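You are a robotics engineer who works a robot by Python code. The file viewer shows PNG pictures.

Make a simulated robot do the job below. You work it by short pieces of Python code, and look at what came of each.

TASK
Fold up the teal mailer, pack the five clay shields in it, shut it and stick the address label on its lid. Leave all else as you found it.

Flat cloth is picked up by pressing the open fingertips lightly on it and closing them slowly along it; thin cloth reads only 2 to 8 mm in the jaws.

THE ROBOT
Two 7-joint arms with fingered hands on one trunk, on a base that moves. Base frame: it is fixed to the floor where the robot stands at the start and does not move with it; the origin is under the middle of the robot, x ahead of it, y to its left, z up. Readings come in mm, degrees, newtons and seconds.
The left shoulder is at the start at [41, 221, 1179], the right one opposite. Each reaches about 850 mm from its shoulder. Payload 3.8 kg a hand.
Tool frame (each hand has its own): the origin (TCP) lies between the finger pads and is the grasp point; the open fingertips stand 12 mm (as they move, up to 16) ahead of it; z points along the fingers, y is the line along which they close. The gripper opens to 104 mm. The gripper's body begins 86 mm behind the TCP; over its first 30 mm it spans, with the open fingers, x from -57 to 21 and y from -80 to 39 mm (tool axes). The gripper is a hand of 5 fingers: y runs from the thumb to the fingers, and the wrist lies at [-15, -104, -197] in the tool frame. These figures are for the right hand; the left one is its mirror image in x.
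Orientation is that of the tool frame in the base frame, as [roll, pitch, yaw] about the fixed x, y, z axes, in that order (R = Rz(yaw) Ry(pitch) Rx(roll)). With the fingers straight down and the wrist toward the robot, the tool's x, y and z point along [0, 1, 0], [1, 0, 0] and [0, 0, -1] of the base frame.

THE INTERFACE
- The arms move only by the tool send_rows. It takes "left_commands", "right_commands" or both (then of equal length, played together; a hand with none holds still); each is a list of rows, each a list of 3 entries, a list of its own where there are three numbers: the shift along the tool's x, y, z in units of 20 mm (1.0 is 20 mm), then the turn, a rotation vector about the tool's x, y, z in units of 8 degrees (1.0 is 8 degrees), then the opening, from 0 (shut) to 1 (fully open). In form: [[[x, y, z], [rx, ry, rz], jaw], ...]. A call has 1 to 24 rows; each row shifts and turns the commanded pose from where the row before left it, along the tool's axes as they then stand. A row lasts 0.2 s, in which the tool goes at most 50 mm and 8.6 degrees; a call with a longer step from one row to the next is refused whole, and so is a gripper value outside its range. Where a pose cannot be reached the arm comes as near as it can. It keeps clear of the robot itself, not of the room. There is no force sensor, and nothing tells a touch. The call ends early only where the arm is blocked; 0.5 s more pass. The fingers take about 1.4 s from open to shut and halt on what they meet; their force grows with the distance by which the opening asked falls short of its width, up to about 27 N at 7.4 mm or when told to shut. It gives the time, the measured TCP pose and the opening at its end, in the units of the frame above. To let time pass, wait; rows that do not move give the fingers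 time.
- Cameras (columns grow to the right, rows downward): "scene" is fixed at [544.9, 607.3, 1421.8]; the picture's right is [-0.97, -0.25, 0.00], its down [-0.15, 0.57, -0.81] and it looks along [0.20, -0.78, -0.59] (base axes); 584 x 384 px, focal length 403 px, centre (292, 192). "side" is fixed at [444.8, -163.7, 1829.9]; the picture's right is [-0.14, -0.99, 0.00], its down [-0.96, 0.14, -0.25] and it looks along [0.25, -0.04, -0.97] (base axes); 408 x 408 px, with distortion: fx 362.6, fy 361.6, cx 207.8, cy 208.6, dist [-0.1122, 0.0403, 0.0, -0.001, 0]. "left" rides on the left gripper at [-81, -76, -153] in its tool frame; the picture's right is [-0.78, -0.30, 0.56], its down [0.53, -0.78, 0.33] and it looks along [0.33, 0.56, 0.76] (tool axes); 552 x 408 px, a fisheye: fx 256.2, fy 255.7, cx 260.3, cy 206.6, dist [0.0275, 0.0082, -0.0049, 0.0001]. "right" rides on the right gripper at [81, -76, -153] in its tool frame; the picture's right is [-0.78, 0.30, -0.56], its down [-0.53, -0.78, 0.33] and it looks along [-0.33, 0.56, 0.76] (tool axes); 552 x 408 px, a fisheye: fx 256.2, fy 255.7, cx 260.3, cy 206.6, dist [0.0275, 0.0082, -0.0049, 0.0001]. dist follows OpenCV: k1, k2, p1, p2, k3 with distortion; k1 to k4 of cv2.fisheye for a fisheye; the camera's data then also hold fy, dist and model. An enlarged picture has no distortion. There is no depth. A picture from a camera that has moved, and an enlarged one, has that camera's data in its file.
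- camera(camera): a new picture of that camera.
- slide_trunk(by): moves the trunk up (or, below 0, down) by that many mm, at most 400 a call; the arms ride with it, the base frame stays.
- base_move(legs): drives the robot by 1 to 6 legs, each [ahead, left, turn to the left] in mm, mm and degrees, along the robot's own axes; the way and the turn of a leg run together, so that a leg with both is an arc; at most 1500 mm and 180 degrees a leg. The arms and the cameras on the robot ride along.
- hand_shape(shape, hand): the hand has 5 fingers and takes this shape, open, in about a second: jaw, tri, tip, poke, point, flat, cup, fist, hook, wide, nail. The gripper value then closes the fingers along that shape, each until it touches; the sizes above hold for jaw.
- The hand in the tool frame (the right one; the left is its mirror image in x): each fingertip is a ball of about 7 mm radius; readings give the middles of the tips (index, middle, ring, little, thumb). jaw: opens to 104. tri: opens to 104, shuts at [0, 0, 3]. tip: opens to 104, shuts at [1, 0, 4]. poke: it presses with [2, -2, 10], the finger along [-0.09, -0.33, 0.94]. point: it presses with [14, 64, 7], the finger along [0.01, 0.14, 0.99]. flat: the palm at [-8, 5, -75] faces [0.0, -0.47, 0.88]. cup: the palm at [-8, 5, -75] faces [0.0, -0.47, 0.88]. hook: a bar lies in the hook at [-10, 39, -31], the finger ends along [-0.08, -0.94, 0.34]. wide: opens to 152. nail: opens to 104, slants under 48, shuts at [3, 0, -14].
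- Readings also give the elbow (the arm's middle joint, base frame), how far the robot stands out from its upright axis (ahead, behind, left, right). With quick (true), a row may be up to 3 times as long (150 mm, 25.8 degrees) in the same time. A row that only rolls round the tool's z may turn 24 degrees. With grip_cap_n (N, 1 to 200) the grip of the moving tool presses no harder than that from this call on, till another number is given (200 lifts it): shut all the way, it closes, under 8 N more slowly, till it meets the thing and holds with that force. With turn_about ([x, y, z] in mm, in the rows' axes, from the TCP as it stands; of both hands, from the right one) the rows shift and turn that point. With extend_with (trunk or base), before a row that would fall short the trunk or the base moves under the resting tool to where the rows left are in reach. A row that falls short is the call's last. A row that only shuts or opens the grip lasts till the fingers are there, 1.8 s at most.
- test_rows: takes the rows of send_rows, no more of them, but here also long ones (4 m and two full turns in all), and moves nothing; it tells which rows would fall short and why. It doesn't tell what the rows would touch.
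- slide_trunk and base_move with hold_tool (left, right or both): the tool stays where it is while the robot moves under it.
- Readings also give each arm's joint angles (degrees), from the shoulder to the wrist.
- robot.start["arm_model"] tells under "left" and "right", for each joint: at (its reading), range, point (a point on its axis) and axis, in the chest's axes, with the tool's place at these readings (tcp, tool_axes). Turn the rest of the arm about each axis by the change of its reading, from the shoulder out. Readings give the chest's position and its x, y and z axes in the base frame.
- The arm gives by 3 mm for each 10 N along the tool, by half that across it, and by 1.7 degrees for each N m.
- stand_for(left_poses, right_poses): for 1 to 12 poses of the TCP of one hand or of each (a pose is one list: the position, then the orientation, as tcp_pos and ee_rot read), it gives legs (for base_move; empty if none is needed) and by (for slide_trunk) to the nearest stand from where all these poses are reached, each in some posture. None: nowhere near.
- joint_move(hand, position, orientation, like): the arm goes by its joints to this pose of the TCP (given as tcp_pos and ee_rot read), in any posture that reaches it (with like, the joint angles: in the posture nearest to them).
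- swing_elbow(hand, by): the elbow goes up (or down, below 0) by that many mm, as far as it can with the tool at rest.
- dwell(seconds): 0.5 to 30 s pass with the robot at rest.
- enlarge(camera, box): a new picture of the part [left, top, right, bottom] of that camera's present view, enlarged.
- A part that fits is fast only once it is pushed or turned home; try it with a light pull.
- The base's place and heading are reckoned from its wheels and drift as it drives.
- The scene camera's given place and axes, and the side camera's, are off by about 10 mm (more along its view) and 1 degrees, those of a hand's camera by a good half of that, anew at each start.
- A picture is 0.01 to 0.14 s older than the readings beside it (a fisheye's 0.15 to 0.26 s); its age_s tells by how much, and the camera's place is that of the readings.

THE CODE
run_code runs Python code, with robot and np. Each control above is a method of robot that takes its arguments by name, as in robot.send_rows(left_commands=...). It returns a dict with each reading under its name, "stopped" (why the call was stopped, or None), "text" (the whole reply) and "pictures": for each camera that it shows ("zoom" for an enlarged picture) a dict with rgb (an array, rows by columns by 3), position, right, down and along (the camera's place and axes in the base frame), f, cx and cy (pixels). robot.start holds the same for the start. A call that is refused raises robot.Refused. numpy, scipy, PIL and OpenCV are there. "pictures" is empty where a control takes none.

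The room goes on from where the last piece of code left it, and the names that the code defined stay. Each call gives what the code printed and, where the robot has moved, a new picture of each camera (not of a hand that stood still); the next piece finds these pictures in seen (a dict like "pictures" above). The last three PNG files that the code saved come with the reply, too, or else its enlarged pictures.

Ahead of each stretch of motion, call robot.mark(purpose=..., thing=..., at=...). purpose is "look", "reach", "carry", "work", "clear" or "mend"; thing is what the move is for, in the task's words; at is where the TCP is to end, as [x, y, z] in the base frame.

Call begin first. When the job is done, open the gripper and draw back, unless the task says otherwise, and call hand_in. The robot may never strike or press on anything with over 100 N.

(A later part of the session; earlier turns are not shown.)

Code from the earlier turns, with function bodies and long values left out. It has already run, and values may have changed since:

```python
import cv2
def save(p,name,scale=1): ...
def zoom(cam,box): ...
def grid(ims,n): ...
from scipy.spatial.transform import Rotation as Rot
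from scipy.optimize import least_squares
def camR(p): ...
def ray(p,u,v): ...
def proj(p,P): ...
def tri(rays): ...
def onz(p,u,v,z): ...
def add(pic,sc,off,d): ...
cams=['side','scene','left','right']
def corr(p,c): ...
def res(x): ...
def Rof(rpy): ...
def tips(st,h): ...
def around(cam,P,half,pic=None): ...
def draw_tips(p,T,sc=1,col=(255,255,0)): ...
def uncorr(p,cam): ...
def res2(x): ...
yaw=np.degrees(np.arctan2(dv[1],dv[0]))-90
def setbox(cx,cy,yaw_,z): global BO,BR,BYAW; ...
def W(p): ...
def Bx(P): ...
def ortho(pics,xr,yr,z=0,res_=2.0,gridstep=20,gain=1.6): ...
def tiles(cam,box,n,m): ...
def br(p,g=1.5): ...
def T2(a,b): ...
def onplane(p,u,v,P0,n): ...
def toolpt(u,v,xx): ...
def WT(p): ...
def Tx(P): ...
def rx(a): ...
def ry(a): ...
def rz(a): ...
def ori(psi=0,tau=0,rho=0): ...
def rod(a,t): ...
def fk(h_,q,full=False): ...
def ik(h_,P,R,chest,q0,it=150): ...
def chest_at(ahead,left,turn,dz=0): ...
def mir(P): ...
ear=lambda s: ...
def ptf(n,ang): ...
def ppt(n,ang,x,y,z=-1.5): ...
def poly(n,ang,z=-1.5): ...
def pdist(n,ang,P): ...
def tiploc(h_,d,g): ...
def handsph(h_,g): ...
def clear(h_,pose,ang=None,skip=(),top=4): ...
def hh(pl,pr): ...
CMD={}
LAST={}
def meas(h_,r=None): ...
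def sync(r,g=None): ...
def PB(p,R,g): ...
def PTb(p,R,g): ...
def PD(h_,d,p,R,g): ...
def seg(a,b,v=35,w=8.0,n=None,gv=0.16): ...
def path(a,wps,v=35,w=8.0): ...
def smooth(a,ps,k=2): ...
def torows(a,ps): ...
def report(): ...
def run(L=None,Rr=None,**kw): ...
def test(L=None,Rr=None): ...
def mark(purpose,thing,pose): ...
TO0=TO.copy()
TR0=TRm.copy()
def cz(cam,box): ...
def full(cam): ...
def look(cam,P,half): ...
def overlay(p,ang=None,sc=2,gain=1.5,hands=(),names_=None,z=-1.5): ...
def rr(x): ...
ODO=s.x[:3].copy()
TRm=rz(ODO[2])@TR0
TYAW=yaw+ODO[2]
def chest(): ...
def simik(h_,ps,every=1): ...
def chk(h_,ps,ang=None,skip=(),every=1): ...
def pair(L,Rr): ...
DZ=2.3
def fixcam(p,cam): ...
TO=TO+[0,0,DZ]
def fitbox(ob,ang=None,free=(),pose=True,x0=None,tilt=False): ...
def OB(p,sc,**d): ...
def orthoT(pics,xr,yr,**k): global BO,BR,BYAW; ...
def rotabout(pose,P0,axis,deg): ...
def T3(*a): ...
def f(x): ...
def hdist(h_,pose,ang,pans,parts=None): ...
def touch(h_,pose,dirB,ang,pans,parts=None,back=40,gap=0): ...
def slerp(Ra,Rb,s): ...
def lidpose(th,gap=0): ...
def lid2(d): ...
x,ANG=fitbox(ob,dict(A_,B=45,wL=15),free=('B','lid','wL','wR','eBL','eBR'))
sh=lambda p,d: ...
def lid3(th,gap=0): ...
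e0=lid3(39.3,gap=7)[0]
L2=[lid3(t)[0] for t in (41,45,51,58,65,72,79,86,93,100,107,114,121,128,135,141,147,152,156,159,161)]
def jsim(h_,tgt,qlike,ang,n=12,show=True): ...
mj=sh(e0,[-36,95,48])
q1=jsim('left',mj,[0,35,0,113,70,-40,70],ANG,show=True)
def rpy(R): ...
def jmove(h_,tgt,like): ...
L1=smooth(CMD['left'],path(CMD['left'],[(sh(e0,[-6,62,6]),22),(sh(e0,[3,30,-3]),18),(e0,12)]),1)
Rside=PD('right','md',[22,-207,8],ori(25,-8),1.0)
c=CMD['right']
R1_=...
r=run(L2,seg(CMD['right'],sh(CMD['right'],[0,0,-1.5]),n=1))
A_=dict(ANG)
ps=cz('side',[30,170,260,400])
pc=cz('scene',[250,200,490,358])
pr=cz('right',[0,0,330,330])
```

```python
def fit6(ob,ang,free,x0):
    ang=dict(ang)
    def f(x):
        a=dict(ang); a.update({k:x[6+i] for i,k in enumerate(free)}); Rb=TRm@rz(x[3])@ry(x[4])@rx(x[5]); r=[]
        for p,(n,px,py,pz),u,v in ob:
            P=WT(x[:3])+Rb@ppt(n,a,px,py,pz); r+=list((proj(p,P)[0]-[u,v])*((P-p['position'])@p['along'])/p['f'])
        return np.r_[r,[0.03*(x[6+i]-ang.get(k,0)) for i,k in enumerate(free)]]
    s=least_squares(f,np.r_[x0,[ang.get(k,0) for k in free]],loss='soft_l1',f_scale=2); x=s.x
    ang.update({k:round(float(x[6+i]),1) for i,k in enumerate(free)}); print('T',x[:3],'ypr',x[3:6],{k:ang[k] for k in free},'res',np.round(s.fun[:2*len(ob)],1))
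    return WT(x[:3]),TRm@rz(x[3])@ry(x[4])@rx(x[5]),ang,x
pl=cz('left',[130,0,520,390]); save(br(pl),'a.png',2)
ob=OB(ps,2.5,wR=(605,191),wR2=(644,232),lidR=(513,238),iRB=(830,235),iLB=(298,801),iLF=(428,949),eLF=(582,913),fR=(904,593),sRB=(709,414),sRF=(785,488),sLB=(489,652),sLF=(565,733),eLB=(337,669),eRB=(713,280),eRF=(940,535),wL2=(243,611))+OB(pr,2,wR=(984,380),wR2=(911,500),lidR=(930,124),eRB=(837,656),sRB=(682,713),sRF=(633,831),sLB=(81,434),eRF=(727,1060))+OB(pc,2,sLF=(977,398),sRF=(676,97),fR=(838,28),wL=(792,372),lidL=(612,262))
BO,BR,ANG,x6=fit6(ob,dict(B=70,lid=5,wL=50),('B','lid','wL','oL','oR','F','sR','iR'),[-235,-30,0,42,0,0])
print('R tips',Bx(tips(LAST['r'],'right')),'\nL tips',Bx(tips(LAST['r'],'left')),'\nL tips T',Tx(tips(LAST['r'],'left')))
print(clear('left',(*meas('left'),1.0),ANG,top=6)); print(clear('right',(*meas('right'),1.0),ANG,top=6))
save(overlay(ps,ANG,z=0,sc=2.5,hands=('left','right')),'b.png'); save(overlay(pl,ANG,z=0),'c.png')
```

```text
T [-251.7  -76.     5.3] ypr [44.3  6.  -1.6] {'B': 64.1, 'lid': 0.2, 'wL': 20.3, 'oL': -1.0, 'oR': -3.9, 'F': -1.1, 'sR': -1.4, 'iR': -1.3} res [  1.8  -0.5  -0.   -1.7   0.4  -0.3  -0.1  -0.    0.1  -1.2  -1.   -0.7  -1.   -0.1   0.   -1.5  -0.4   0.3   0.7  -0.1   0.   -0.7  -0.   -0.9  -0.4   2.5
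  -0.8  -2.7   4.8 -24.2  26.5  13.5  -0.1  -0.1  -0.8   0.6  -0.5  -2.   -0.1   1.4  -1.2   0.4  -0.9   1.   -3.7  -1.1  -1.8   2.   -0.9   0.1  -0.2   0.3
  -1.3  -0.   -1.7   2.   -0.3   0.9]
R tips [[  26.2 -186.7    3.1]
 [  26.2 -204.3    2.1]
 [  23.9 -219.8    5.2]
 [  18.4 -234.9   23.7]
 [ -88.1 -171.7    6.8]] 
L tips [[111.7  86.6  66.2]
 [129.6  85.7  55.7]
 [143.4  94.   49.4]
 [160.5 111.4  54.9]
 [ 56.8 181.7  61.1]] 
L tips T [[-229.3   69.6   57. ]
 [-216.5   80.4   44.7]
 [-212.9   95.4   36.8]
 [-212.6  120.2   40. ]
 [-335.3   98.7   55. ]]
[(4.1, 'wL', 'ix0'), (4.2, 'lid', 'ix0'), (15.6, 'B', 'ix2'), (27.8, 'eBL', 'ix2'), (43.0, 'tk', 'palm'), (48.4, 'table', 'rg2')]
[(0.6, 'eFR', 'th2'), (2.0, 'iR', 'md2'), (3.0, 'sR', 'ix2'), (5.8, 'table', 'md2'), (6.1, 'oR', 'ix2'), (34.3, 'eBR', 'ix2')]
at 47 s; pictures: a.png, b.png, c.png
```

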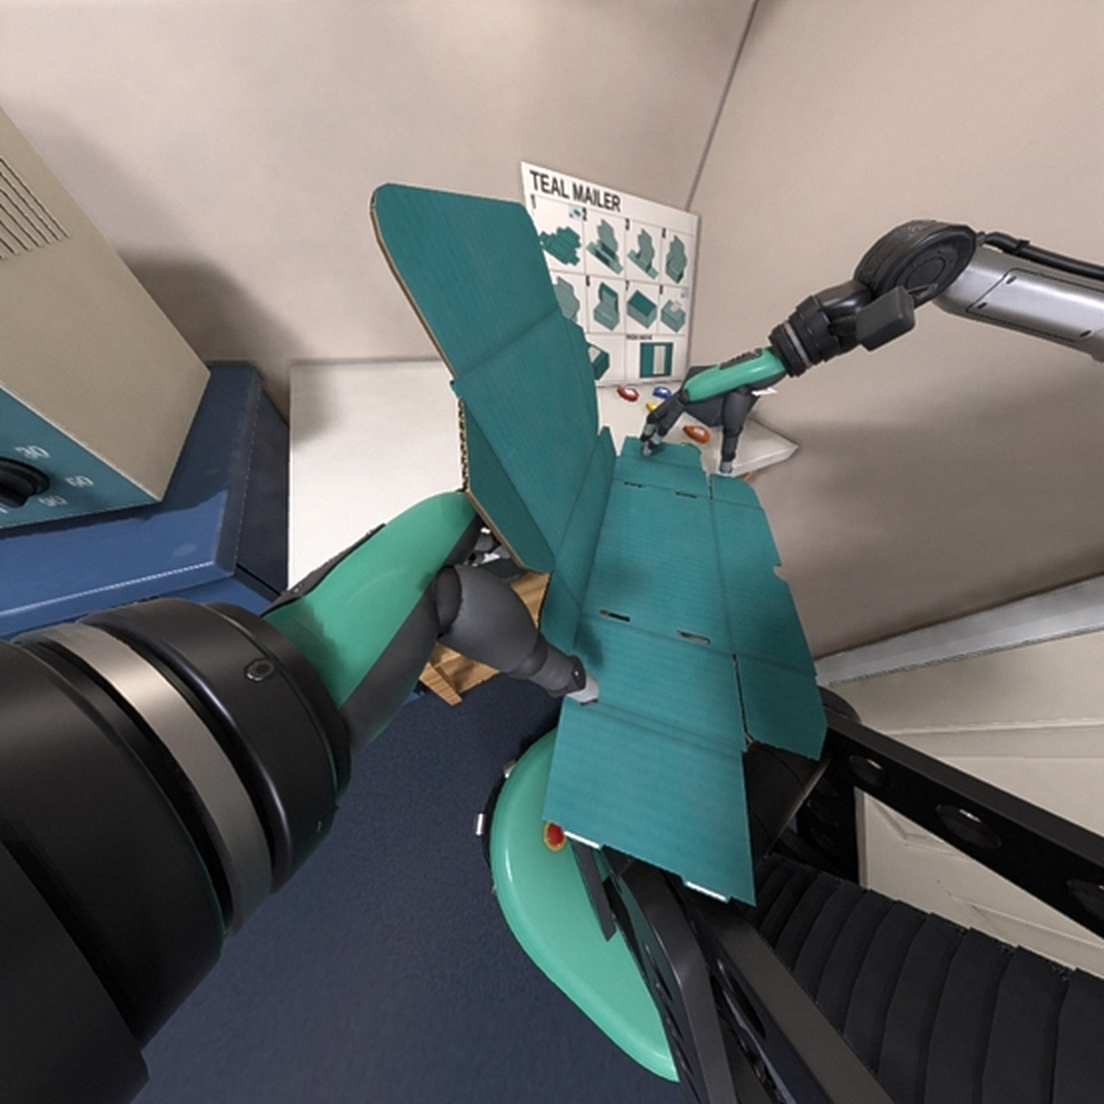

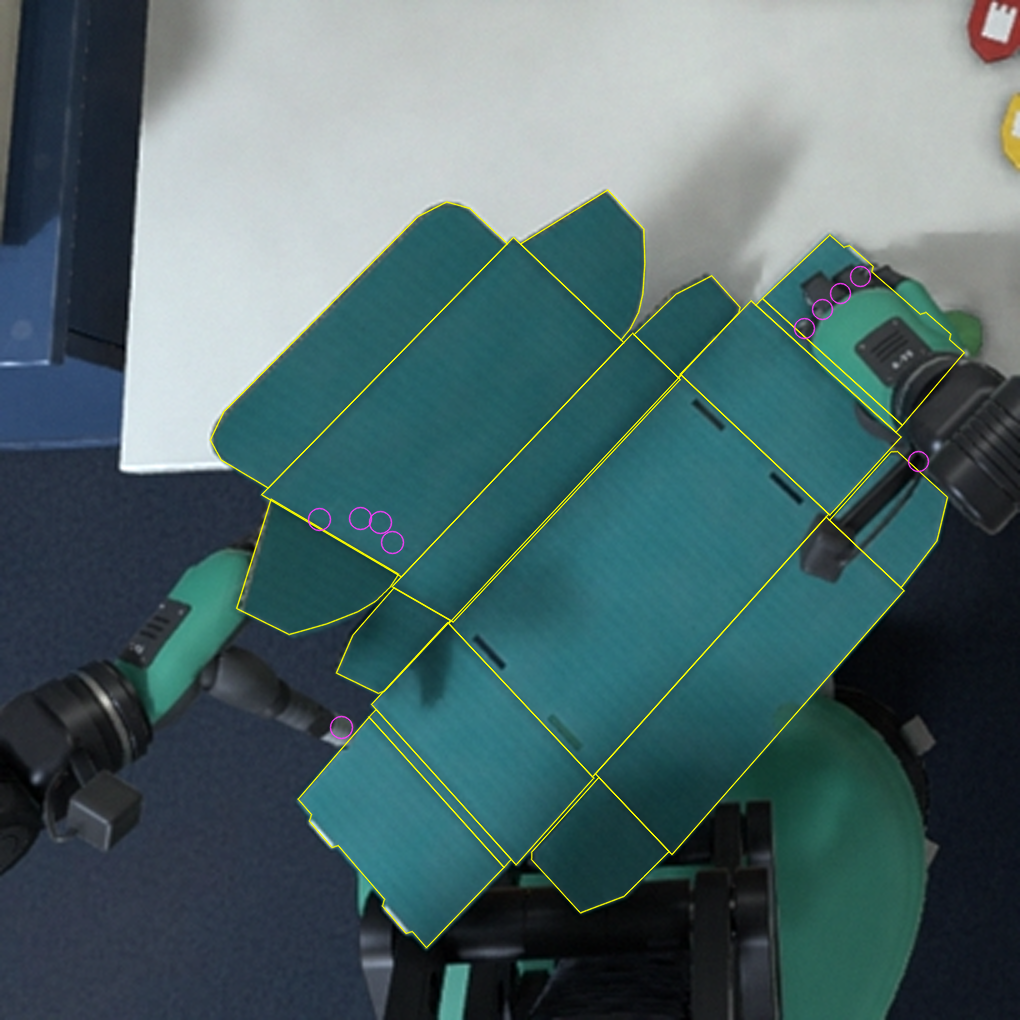

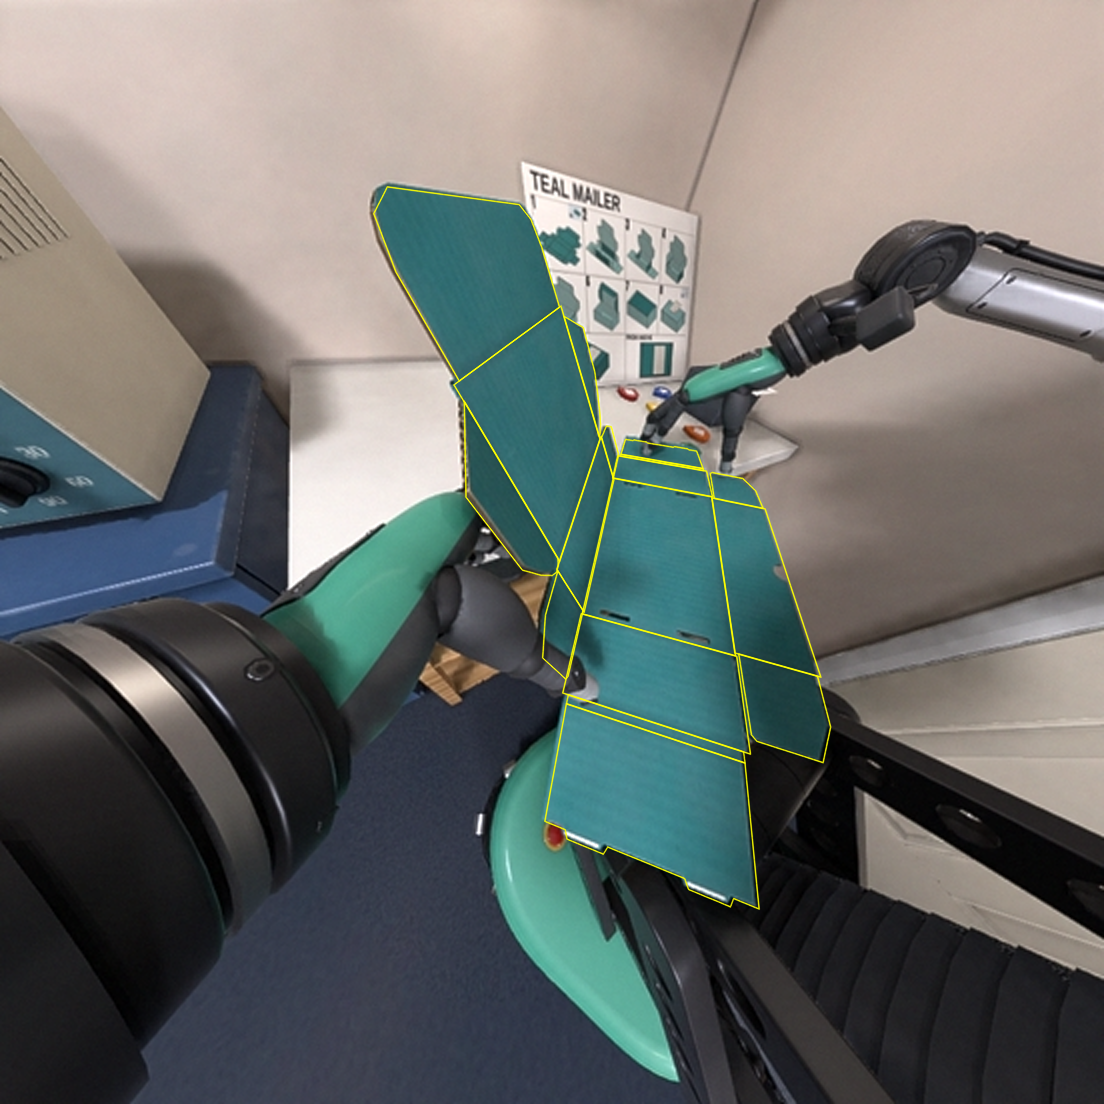

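```python
mark('mend','teal mailer',CMD['right'])
r=run(None,seg(CMD['right'],(CMD['right'][0]+[0,0,-3.5],CMD['right'][1],1.0),n=2))
pre={h_:meas(h_) for h_ in ('left','right')}
r=robot.base_move(legs=[[-105,45,0]],hold_tool='both'); LAST['r']=r; print(r['text']); report()
for h_ in pre: print(h_,meas(h_)[0]-pre[h_][0])
ps=cz('side',[30,170,260,400]); save(overlay(ps,ANG,z=0,sc=2.5,hands=('left','right')),'a.png')
```

```text
left tcpB [ 91.  132.7  63.9] err [-0.7  1.3 -0.1] rot [-0.  -0.1  0.3] gap 101.1 q [-28.  57.  -2. 138.  63. -35.  32.] elbT [-613.  446.  224.]
right tcpB [ -29.1 -183.     7.1] err [ 2.8 -0.3  5.5] rot [-0.7 -1.2 -0. ] gap 102.8 q [ 29.  60. -39. 117.  54. -62.  10.] elbT [-463. -483.  232.]
t: 51.2
left_tcp_pos: [445.3, 90.0, 859.5]
left_ee_rot: [180.0, 43.4, 72.7]
left_finger_gap: 100.7
left_shape: jaw
left_fingertips: [[-6.1, 49.9, 4.3], [11.4, 59.9, 4.7], [28.0, 60.3, -0.1], [43.5, 55.4, -19.1], [-0.8, -60.1, 1.7]]
left_joint angles: [7.7, 42.3, -22.8, 121.3, 58.4, -48.7, 35.0]
left_elbow: [137.6, 467.7, 959.2]
right_tcp_pos: [549.0, -235.2, 825.8]
right_ee_rot: [-173.3, 0.3, 118.2]
right_finger_gap: 102.5
right_shape: jaw
right_fingertips: [[6.0, 55.4, 3.5], [-11.3, 58.8, 3.6], [-26.8, 59.3, -0.3], [-41.7, 56.3, -19.5], [-0.6, -59.7, 2.1]]
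right_joint angles: [42.5, 47.8, -39.6, 89.9, 61.5, -64.4, -9.3]
right_elbow: [167.2, -372.8, 1023.9]
trunk travel left (down, up): [-255.0, 202.0]
robot x, y, heading: [23.5, 65.9, -5.5]
stands out: [632.0, 363.0, 488.0, 503.0]
chest position: [25.7, 66.1, 1183.1]
chest axes: [[0.9898, -0.0952, -0.1064], [0.0957, 0.9954, -0.0005], [0.106, -0.0097, 0.9943]]
left tcpB [ 90.6 132.8  63.6] err [-1.1  1.5 -0.4] rot [ 0.  -0.1  0.2] gap 100.7 q [  8.  42. -23. 121.  58. -49.  35.] elbT [-618.  435.  155.]
right tcpB [ -29.3 -183.8    8. ] err [ 2.6 -1.   6.5] rot [-0.5 -1.2  0. ] gap 102.5 q [ 42.  48. -40.  90.  62. -64.  -9.] elbT [-511. -399.  220.]
left [-0.4 -0.2 -0.3]
right [ 0.4 -0.6  1. ]
at 51 s; pictures: scene, side, a.png
```

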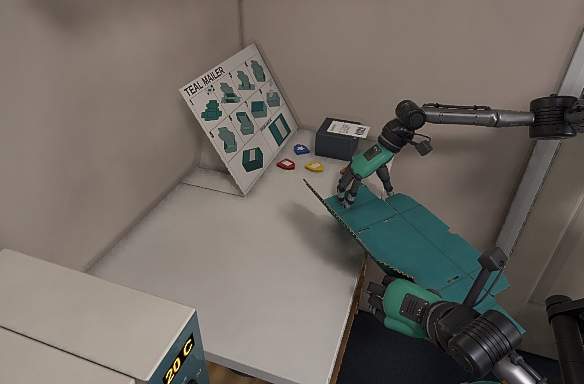

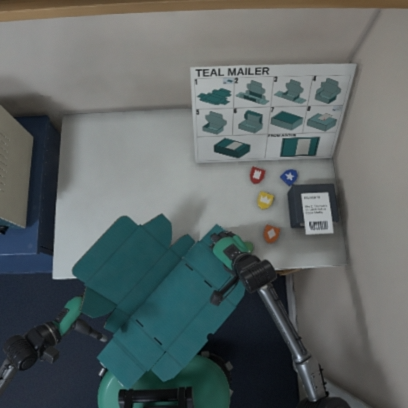

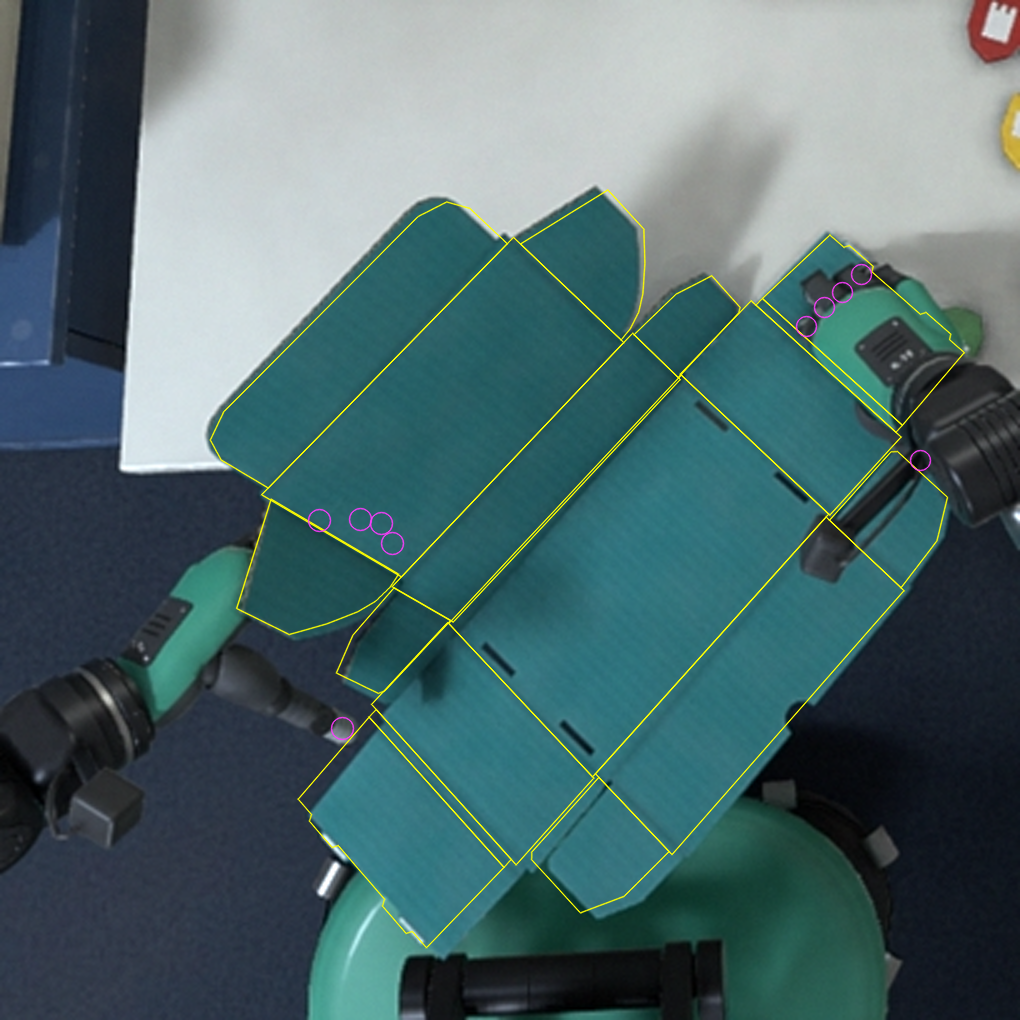

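```python
def rawz(cam,box): return zoom(cam,[int(b) for b in box])
sift=cv2.SIFT_create(4000,contrastThreshold=0.02)
def sheetplane():
    a=WT([157.7,-155.8,-1.1]); b=WT([305.9,-156.3,264.1]); c_=WT([300.8,-572.3,269.6]); e1=(c_-b)/np.linalg.norm(c_-b); e2=(b-a); e2-=e1*(e2@e1); e2/=np.linalg.norm(e2); return a,e1,e2
def rect(p,res_=2.0):
    a,e1,e2=sheetplane(); U,V=np.meshgrid(np.arange(0,420,1/res_),np.arange(305,0,-1/res_)); P=a+U.reshape(-1,1)*e1+V.reshape(-1,1)*e2
    uv=proj(p,P).reshape(U.shape+(2,)).astype(np.float32)-0.5
    return cv2.remap(cv2.cvtColor(p['rgb'],cv2.COLOR_RGB2GRAY),uv[...,0],uv[...,1],cv2.INTER_CUBIC),uv+0.5
def sheetzoom(cam):
    p=full(cam); a,e1,e2=sheetplane(); uv=proj(p,[a,a+420*e1,a+305*e2,a+420*e1+305*e2]); H,Wd=p['rgb'].shape[:2]
    lo=np.clip(uv.min(0)-4,0,[Wd-30,H-30]); hi=np.clip(uv.max(0)+4,lo+30,[Wd,H]); return cz(cam,[*lo,*hi])
def match(pa,pb):
    ia,ua=rect(pa); ib,ub=rect(pb); out=[]
    ia=cv2.GaussianBlur(ia,(0,0),1.5); ib=cv2.GaussianBlur(ib,(0,0),1.0)
    for r_ in range(70,540,70):
        for c_ in range(70,790,70):
            t=ia[r_-35:r_+35,c_-35:c_+35]; s_=ib[r_-65:r_+65,c_-65:c_+65]
            if t.std()<10 or s_.min()==0 or s_.shape!=(130,130): continue
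            m=cv2.matchTemplate(s_,t,cv2.TM_CCOEFF_NORMED); _,mx,_,loc=cv2.minMaxLoc(m)
            if mx>0.9 and 0<loc[0]<60 and 0<loc[1]<60: out.append((ua[r_,c_],ub[r_+loc[1]-30,c_+loc[0]-30],loc[0]-30,loc[1]-30))
    return out
SZ={c_:sheetzoom(c_) for c_ in cams}
for c_ in ('scene','left','right'):
    m=match(SZ['side'],SZ[c_]); print(c_,len(m),np.median([(a[2]/2,a[3]/2) for a in m],0) if m else None,np.std([(a[2]/2,a[3]/2) for a in m],0) if m else None)
save(grid([rect(SZ[c_])[0] for c_ in cams],2),'a.png',0.7)
r=LAST['r']; TLn=tips(r,'left'); TRn=tips(r,'right')
E=[look('side',TLn[4],14),look('scene',TRn[4],16),look('scene',TRn[0],16),look('scene',TLn[3],16)]
save(grid([cv2.resize(overlay(p,None,sc=1,hands=('left','right'),gain=2)[:384,:584] if p['rgb'].shape[1]>408 else np.pad(overlay(p,None,sc=1,hands=('left','right'),gain=2)[:384],((0,0),(0,176),(0,0))),(584,384)) for p in E],2),'b.png')
```

```text
scene 71 [-2.5  0.5] [2.7 1.8]
left 45 [-4.   1.5] [1.9 2.7]
right 51 [1.  1.5] [0.7 2.1]
at 51 s; pictures: a.png, b.png
```

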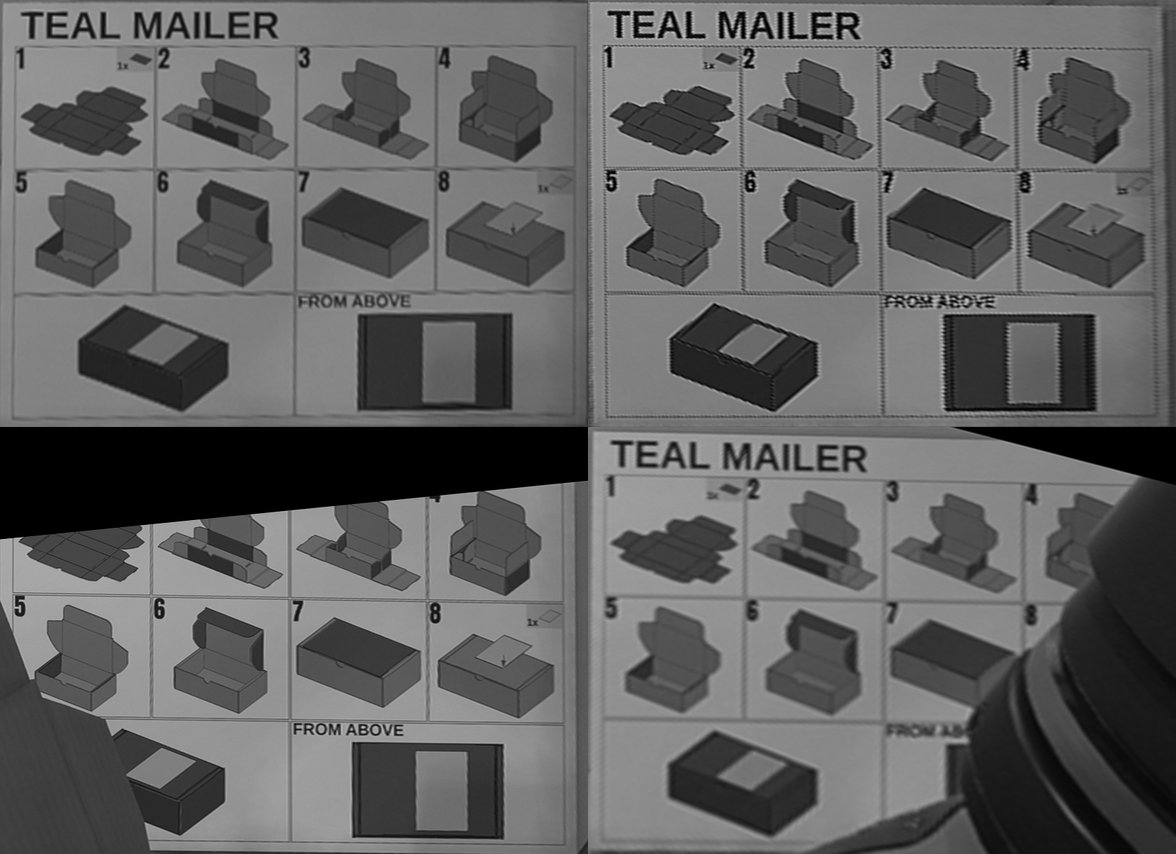

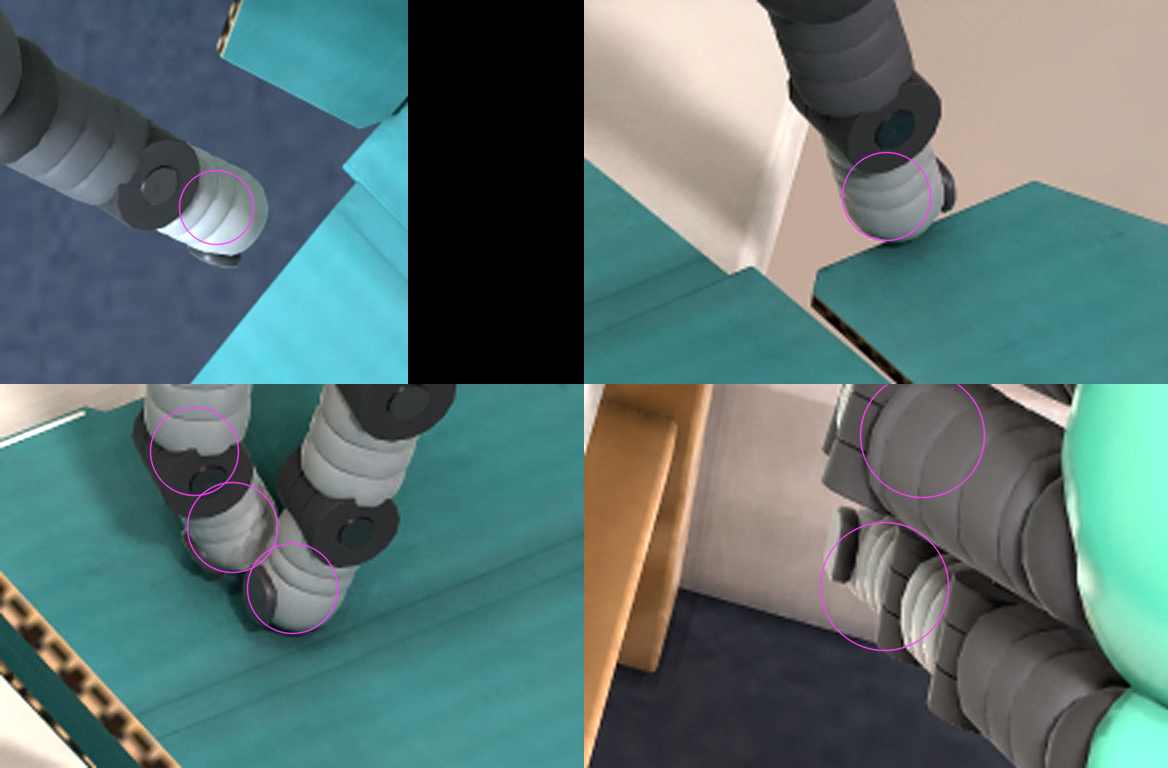

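```python
def setodo(dx,dy,dyaw=0):
    global ODO,TO,TRm,TYAW
    ODO=ODO+[dx,dy,dyaw]; TO=TO0+[ODO[0],ODO[1],DZ]; TRm=rz(ODO[2])@TR0; TYAW=yaw+ODO[2]
setodo(1.4,2.0)
ps=cz('side',[30,170,260,400]); pl=cz('left',[170,0,500,330]); pr=cz('right',[0,0,330,330])
save(overlay(ps,None,sc=2.5),'a.png'); save(overlay(pl,None),'b.png'); save(overlay(pr,None),'c.png')
```

```text
at 51 s; pictures: a.png, b.png, c.png
```

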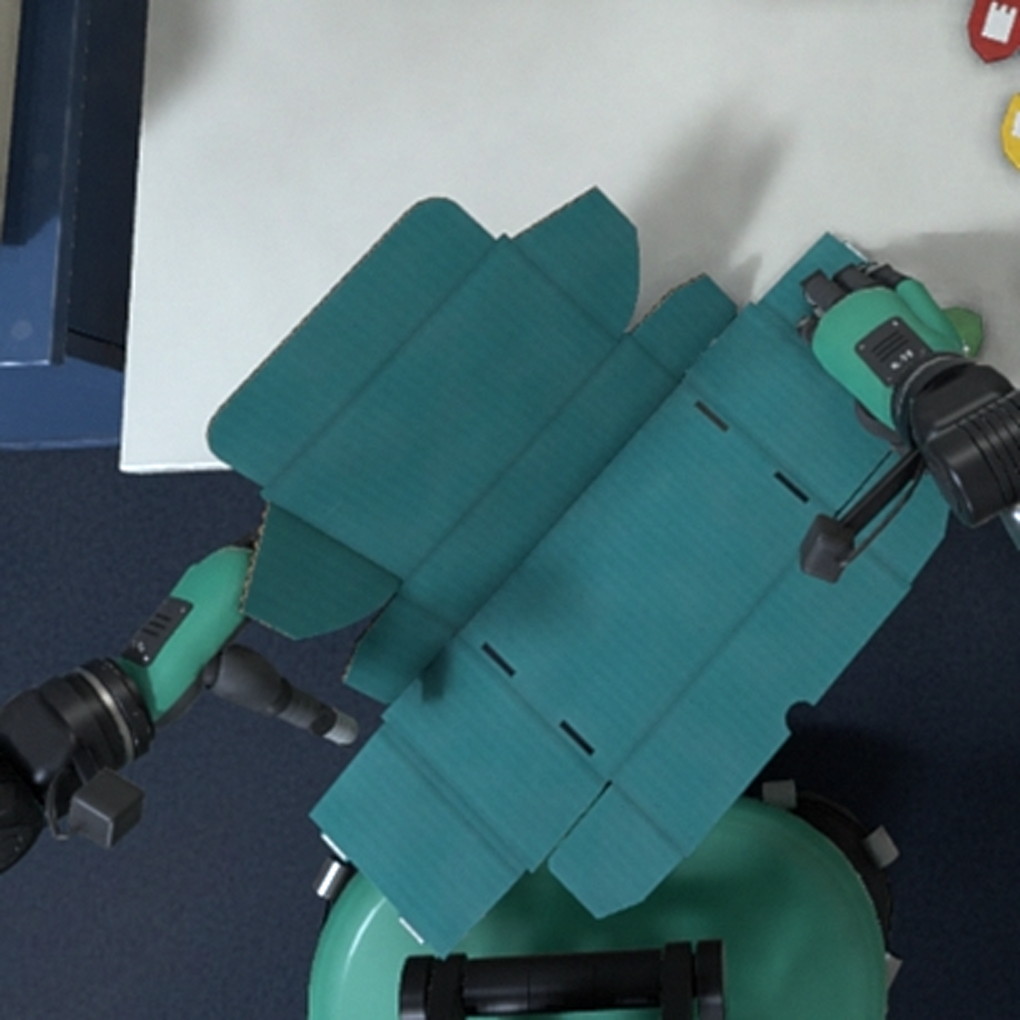

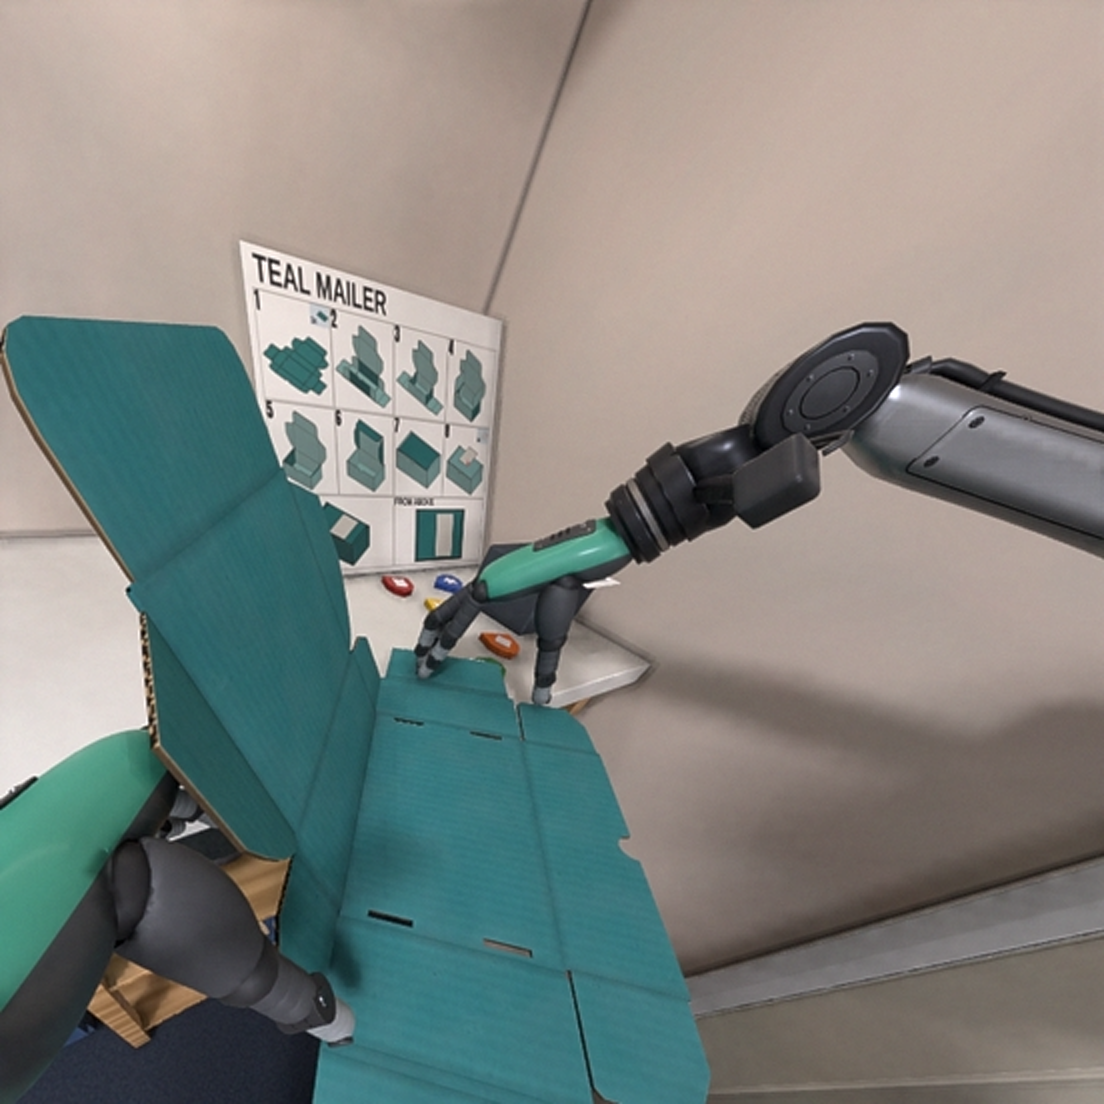

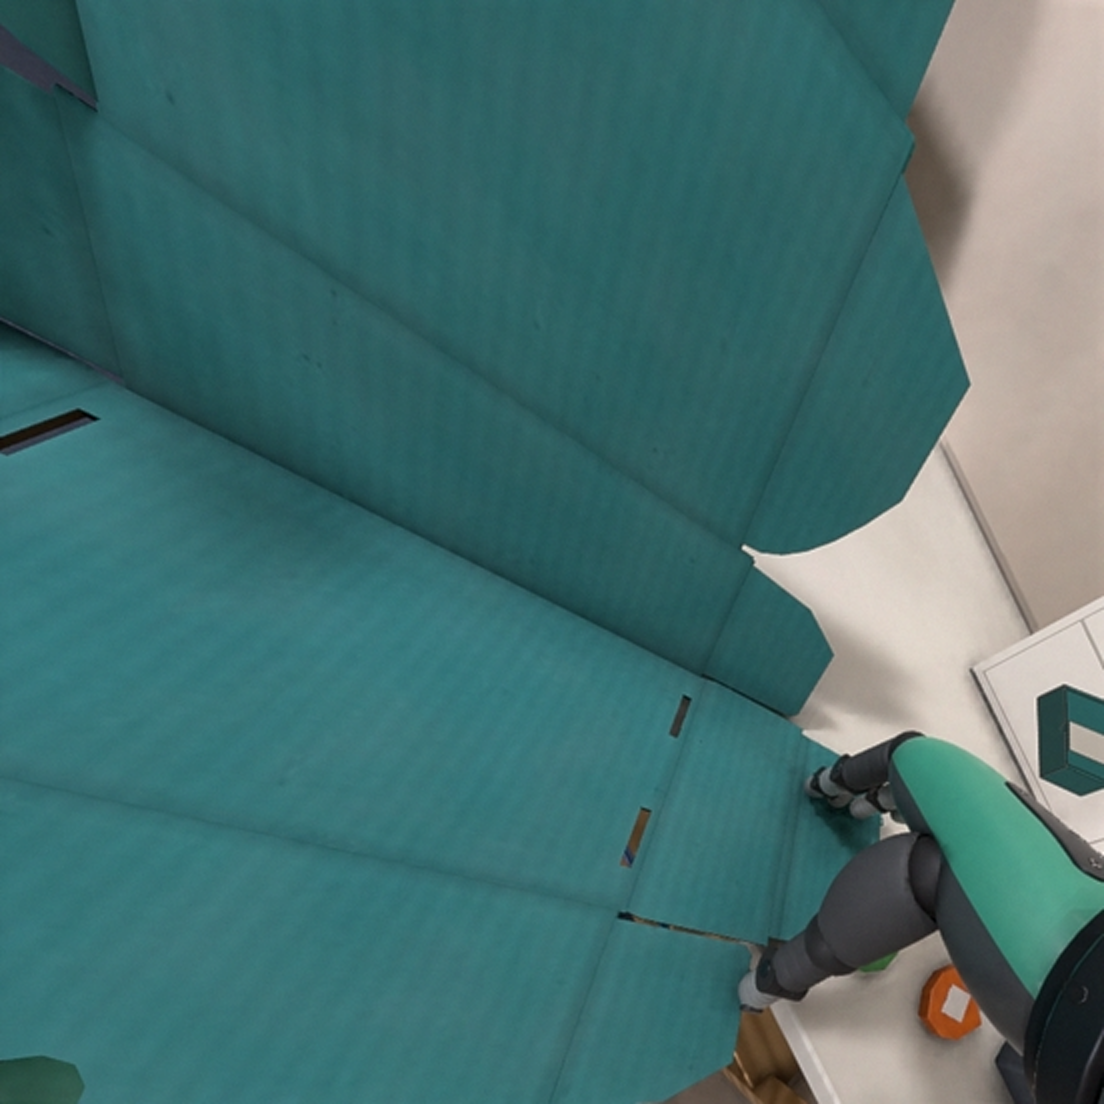

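```python
ob=OB(ps,2.5,wR=(596,186),wR2=(638,228),lidR=(504,234),iRB=(830,233),iLB=(309,815),iLF=(443,956),eLF=(600,918),fR=(911,584),sRB=(711,416),sRF=(791,486),sLB=(498,659),sLF=(577,736),eLB=(343,680),eRB=(704,273),eRF=(944,531),wL=(243,612),wL2=(297,639),lidL=(262,493))+OB(pr,2,wR=(969,384),wR2=(903,500),lidR=(915,142),eRB=(833,654),sRB=(681,716),sRF=(636,837),sLB=(48,430),eRF=(733,1061))+OB(pl,2,sLB=(390,918),sLF=(508,948),wL=(158,742),wL2=(244,848),lidL=(130,588),sRB=(408,720),sRF=(486,735))
BO,BR,ANG,x6=fit6(ob,ANG,('B','lid','wL','oL','oR','F'),x6[:6])
print('R tips',Bx(tips(LAST['r'],'right')),Tx(tips(LAST['r'],'right')))
c=CMD['left']
Rw,tw=ptf('wL',ANG)
Rpin=np.c_[-Rw[:,0],-Rw[:,2],-Rw[:,1]]; print(np.linalg.det(Rpin))
Rpin=rod(Rw[:,2],np.radians(-12))@Rpin; print(Rpin.T, Rpin[:,2]@Rw[:,0])
Ppin=W(ppt('wL',ANG,216,116))
def lpin(s,g=0.62):
    R=slerp(c[1],BR@Rpin,s); gg=1+(g-1)*np.clip((s-0.5)*2,0,1)
    t0=c[0]+c[1]@tiploc('left','md',1); t1=Ppin+BR@Rpin@tiploc('left','md',0)
    t=t0+(t1-t0)*s
    return touch('left',(t-R@tiploc('left','md',gg),R,gg),ptf('lid',ANG)[0][:,2],ANG,['wL','lid','B'],('ix','md','rg','lt'),back=20,gap=3*(1-s))
for s_ in np.linspace(0,1,11):
    p=lpin(s_); print(round(s_,1),[np.round((Bx(p[0]+p[1]@tiploc('left',d,p[2]))-tw)@Rw) for d in ('md','th')],clear('left',p,ANG,top=3),round(hdist('left',p,ANG,['wL','eBL','lid'],('th','palm')),1),'wr',np.round(Tx(p[0]+p[1]@[15,-104,-197])))
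```

```text
T [-253.2  -81.1    5.2] ypr [46.   6.2 -1.1] {'B': 59.6, 'lid': 2.3, 'wL': 23.9, 'oL': -0.1, 'oR': -3.9, 'F': -2.5} res [  2.   -0.7  -0.4  -2.    1.2  -0.8  -1.1   0.    0.2  -1.8  -0.2   1.   -1.2  -0.8   1.    0.5   0.8  -0.8   0.6  -0.2   0.6  -1.    0.2  -0.2   0.6  -0.4
   3.2   0.1   6.  -25.9   0.2  -1.1   0.2  -0.8  -0.1   0.5   0.3  -0.   -0.6  -0.4  -0.2  -0.9   0.6  -0.2  -0.7  -1.5  -0.2  -1.2  -3.7  -1.8  -0.4  -0.3
  -0.3   1.    0.    0.5   0.4   1.5   0.9   1.3  -0.9   1.6   0.2   2.4  -0.3   1. ]
R tips [[  23.2 -186.8    5.4]
 [  22.8 -204.4    4.6]
 [  20.  -219.8    7.9]
 [  14.  -234.4   26.6]
 [ -90.6 -168.6    8.3]] [[-102.3 -193.6   11.6]
 [ -90.  -206.1   11.2]
 [ -80.6 -218.5   15.1]
 [ -73.1 -231.3   34.6]
 [-193.9 -262.1   26.5]]
1.0
[[-0.5  0.2 -0.8]
 [ 0.8  0.4 -0.4]
 [ 0.3 -0.9 -0.4]] -0.20791169081775934
0.0 [array([149.,  72., -25.]), array([120., 186.,  -8.])] [(3.0, 'lid', 'ix0'), (3.0, 'wL', 'ix0'), (18.5, 'B', 'ix2')] 5.4 wr [-345.  252.  187.]
0.1 [array([155.,  77., -22.]), array([121., 185.,  12.])] [(2.7, 'wL', 'ix0'), (2.8, 'lid', 'ix0'), (22.6, 'B', 'ix2')] 2.9 wr [-369.  241.  188.]
0.2 [array([160.,  81., -21.]), array([123., 182.,  29.])] [(1.0, 'wL', 'palm'), (2.5, 'lid', 'ix1'), (27.7, 'B', 'md2')] 1.0 wr [-390.  228.  189.]
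0.3 [array([166.,  85., -20.]), array([128., 177.,  45.])] [(1.1, 'wL', 'palm'), (2.8, 'lid', 'ix2'), (30.9, 'B', 'md2')] 1.1 wr [-408.  212.  192.]
0.4 [array([171.,  88., -21.]), array([135., 169.,  58.])] [(1.2, 'wL', 'palm'), (3.6, 'lid', 'ix2'), (35.1, 'B', 'md2')] 1.2 wr [-422.  195.  196.]
0.5 [array([177.,  91., -21.]), array([144., 160.,  70.])] [(1.5, 'wL', 'ix0'), (4.5, 'lid', 'ix2'), (36.4, 'B', 'rg2')] 3.4 wr [-433.  176.  202.]
0.6 [array([182.,  96., -18.]), array([157., 147.,  77.])] [(1.2, 'wL', 'ix0'), (1.7, 'lid', 'ix2'), (34.7, 'eBL', 'lt1')] 6.3 wr [-439.  155.  210.]
0.7 [array([188., 100., -17.]), array([172., 135.,  78.])] [(0.9, 'lid', 'ix2'), (0.9, 'wL', 'ix2'), (32.6, 'eBL', 'lt1')] 10.7 wr [-441.  136.  219.]
0.8 [array([193., 105., -15.]), array([187., 126.,  78.])] [(0.6, 'wL', 'ix2'), (0.9, 'lid', 'ix2'), (32.5, 'eBL', 'lt1')] 15.8 wr [-441.  118.  229.]
0.9 [array([199., 109., -13.]), array([201., 118.,  74.])] [(0.3, 'wL', 'ix2'), (3.2, 'lid', 'ix2'), (34.9, 'eBL', 'lt1')] 21.5 wr [-438.  100.  241.]
1.0 [array([204., 112., -13.]), array([216., 112.,  66.])] [(0.0, 'wL', 'lt2'), (8.0, 'lid', 'ix2'), (38.5, 'eBL', 'lt1')] 26.2 wr [-430.   86.  251.]
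at 51 s; pictures: none, as the robot has not moved
```

```python
Ppin=W(ppt('wL',ANG,214,118)); Rp_=BR@Rpin
out=BR@Rw[:,1]
Ls=[lpin(s_) for s_ in np.linspace(0,1,11)[1:]]
Ls=[(p[0]+out*6*np.sin(np.pi*(i+1)/10),p[1],p[2]) for i,p in enumerate(Ls)]
t1=Ppin+Rp_@tiploc('left','md',0.03)
Ls+=[(t1-Rp_@tiploc('left','md',g),Rp_,g) for g in (0.5,0.36,0.22,0.1)]+[(Ppin,Rp_,0.0)]*3
L=path(CMD['left'],Ls,v=30); print(len(L)); test(L)
mark('mend','teal mailer',L[-1]); r=run(L)
print(r['left_fingertips'])
ps=cz('side',[30,170,260,400]); save(overlay(ps,ANG,z=0,sc=2.5),'a.png'); save(overlay(look('scene',Ppin,50),ANG,z=0),'b.png')
```

```text
27
left 27 every row is in reach
left fingertips at the last pose, as now bent (base frame): [[509.0, 143.0, 900.0], [502.0, 146.0, 883.0], [489.0, 145.0, 871.0], [465.0, 148.0, 868.0], [470.0, 56.0, 955.0]]
left tcpB [131.3 115.2 131. ] err [-0.1 -1.1  0.3] rot [ 0.3 -0.   0.1] gap 11.6 q [  2.  14. -35. 134. -27. -85. 145.] elbT [-650.  296.   86.]
right tcpB [ -31.9 -181.5    9.2] err [ 2.9 -1.7  6.2] rot [-0.7 -1.5 -0. ] gap 102.9 q [ 42.  48. -39.  90.  62. -64.  -9.] elbT [-512. -405.  221.]
[[-5.4, 12.4, 4.4], [11.0, 12.2, 2.2], [28.1, 11.1, 1.3], [42.8, 12.4, -11.9], [-1.3, 2.1, -3.5]]
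at 58 s; pictures: scene, left, side, a.png, b.png
```

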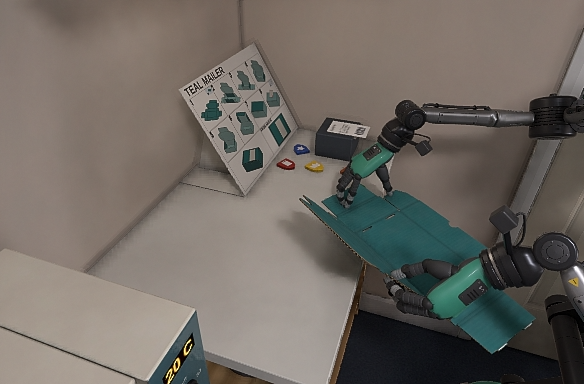

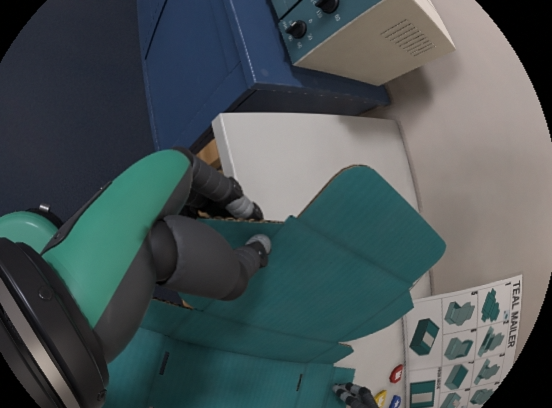

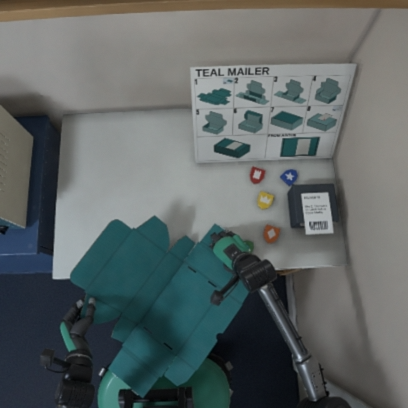

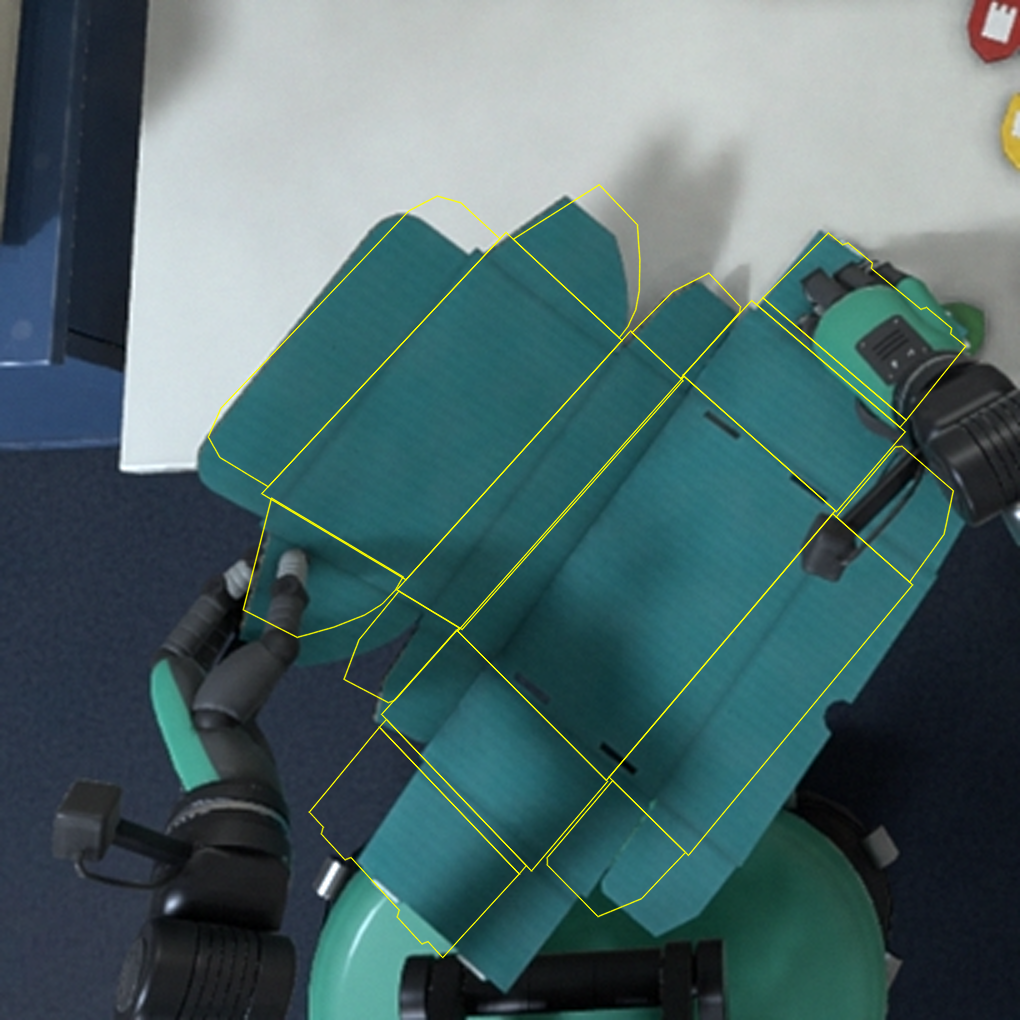

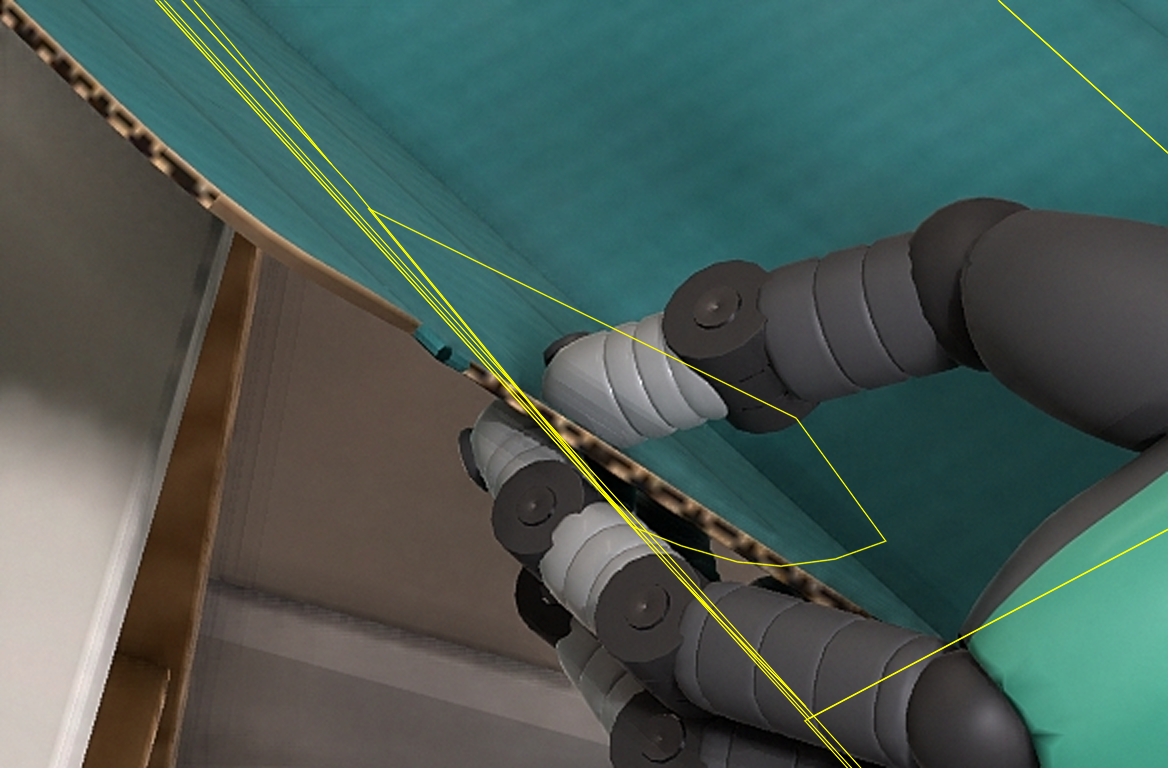

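```python
pr=cz('right',[0,0,330,330]); pc=cz('scene',[290,170,560,348])
ob=OB(ps,2.5,wR=(565,196),wR2=(616,238),lidR=(475,249),iRB=(821,230),iLB=(357,862),iLF=(506,993),eLF=(655,936),fR=(937,574),sRB=(722,424),sLB=(532,688),sLF=(618,758),eLB=(375,716),eRB=(693,278),wL=(241,640),wL2=(300,666),fL=(742,864))
save(overlay(pr,None),'a.png'); save(overlay(pc,None),'b.png')
BO,BR,ANG,x6=fit6(ob,dict(ANG,B=52,wL=5),('B','lid','wL','oR'),x6[:6])
```

```text
T [-263.8  -96.6    4.4] ypr [51.4  6.7 -2. ] {'B': 48.2, 'lid': 8.2, 'wL': 10.6, 'oR': -3.0} res [ 0.6 -0.2 -2.6 -2.8  0.6  0.6 -1.1  0.2  0.8 -0.6 -0.1 -0.3  1.  -0.   0.3  0.1 -0.4  0.2  0.2 -0.2  0.1 -0.  -1.1  0.6  1.8  0.5 -0.1 -0.   0.2 -0.1 -0.8
  1.1]
at 58 s; pictures: a.png, b.png
```

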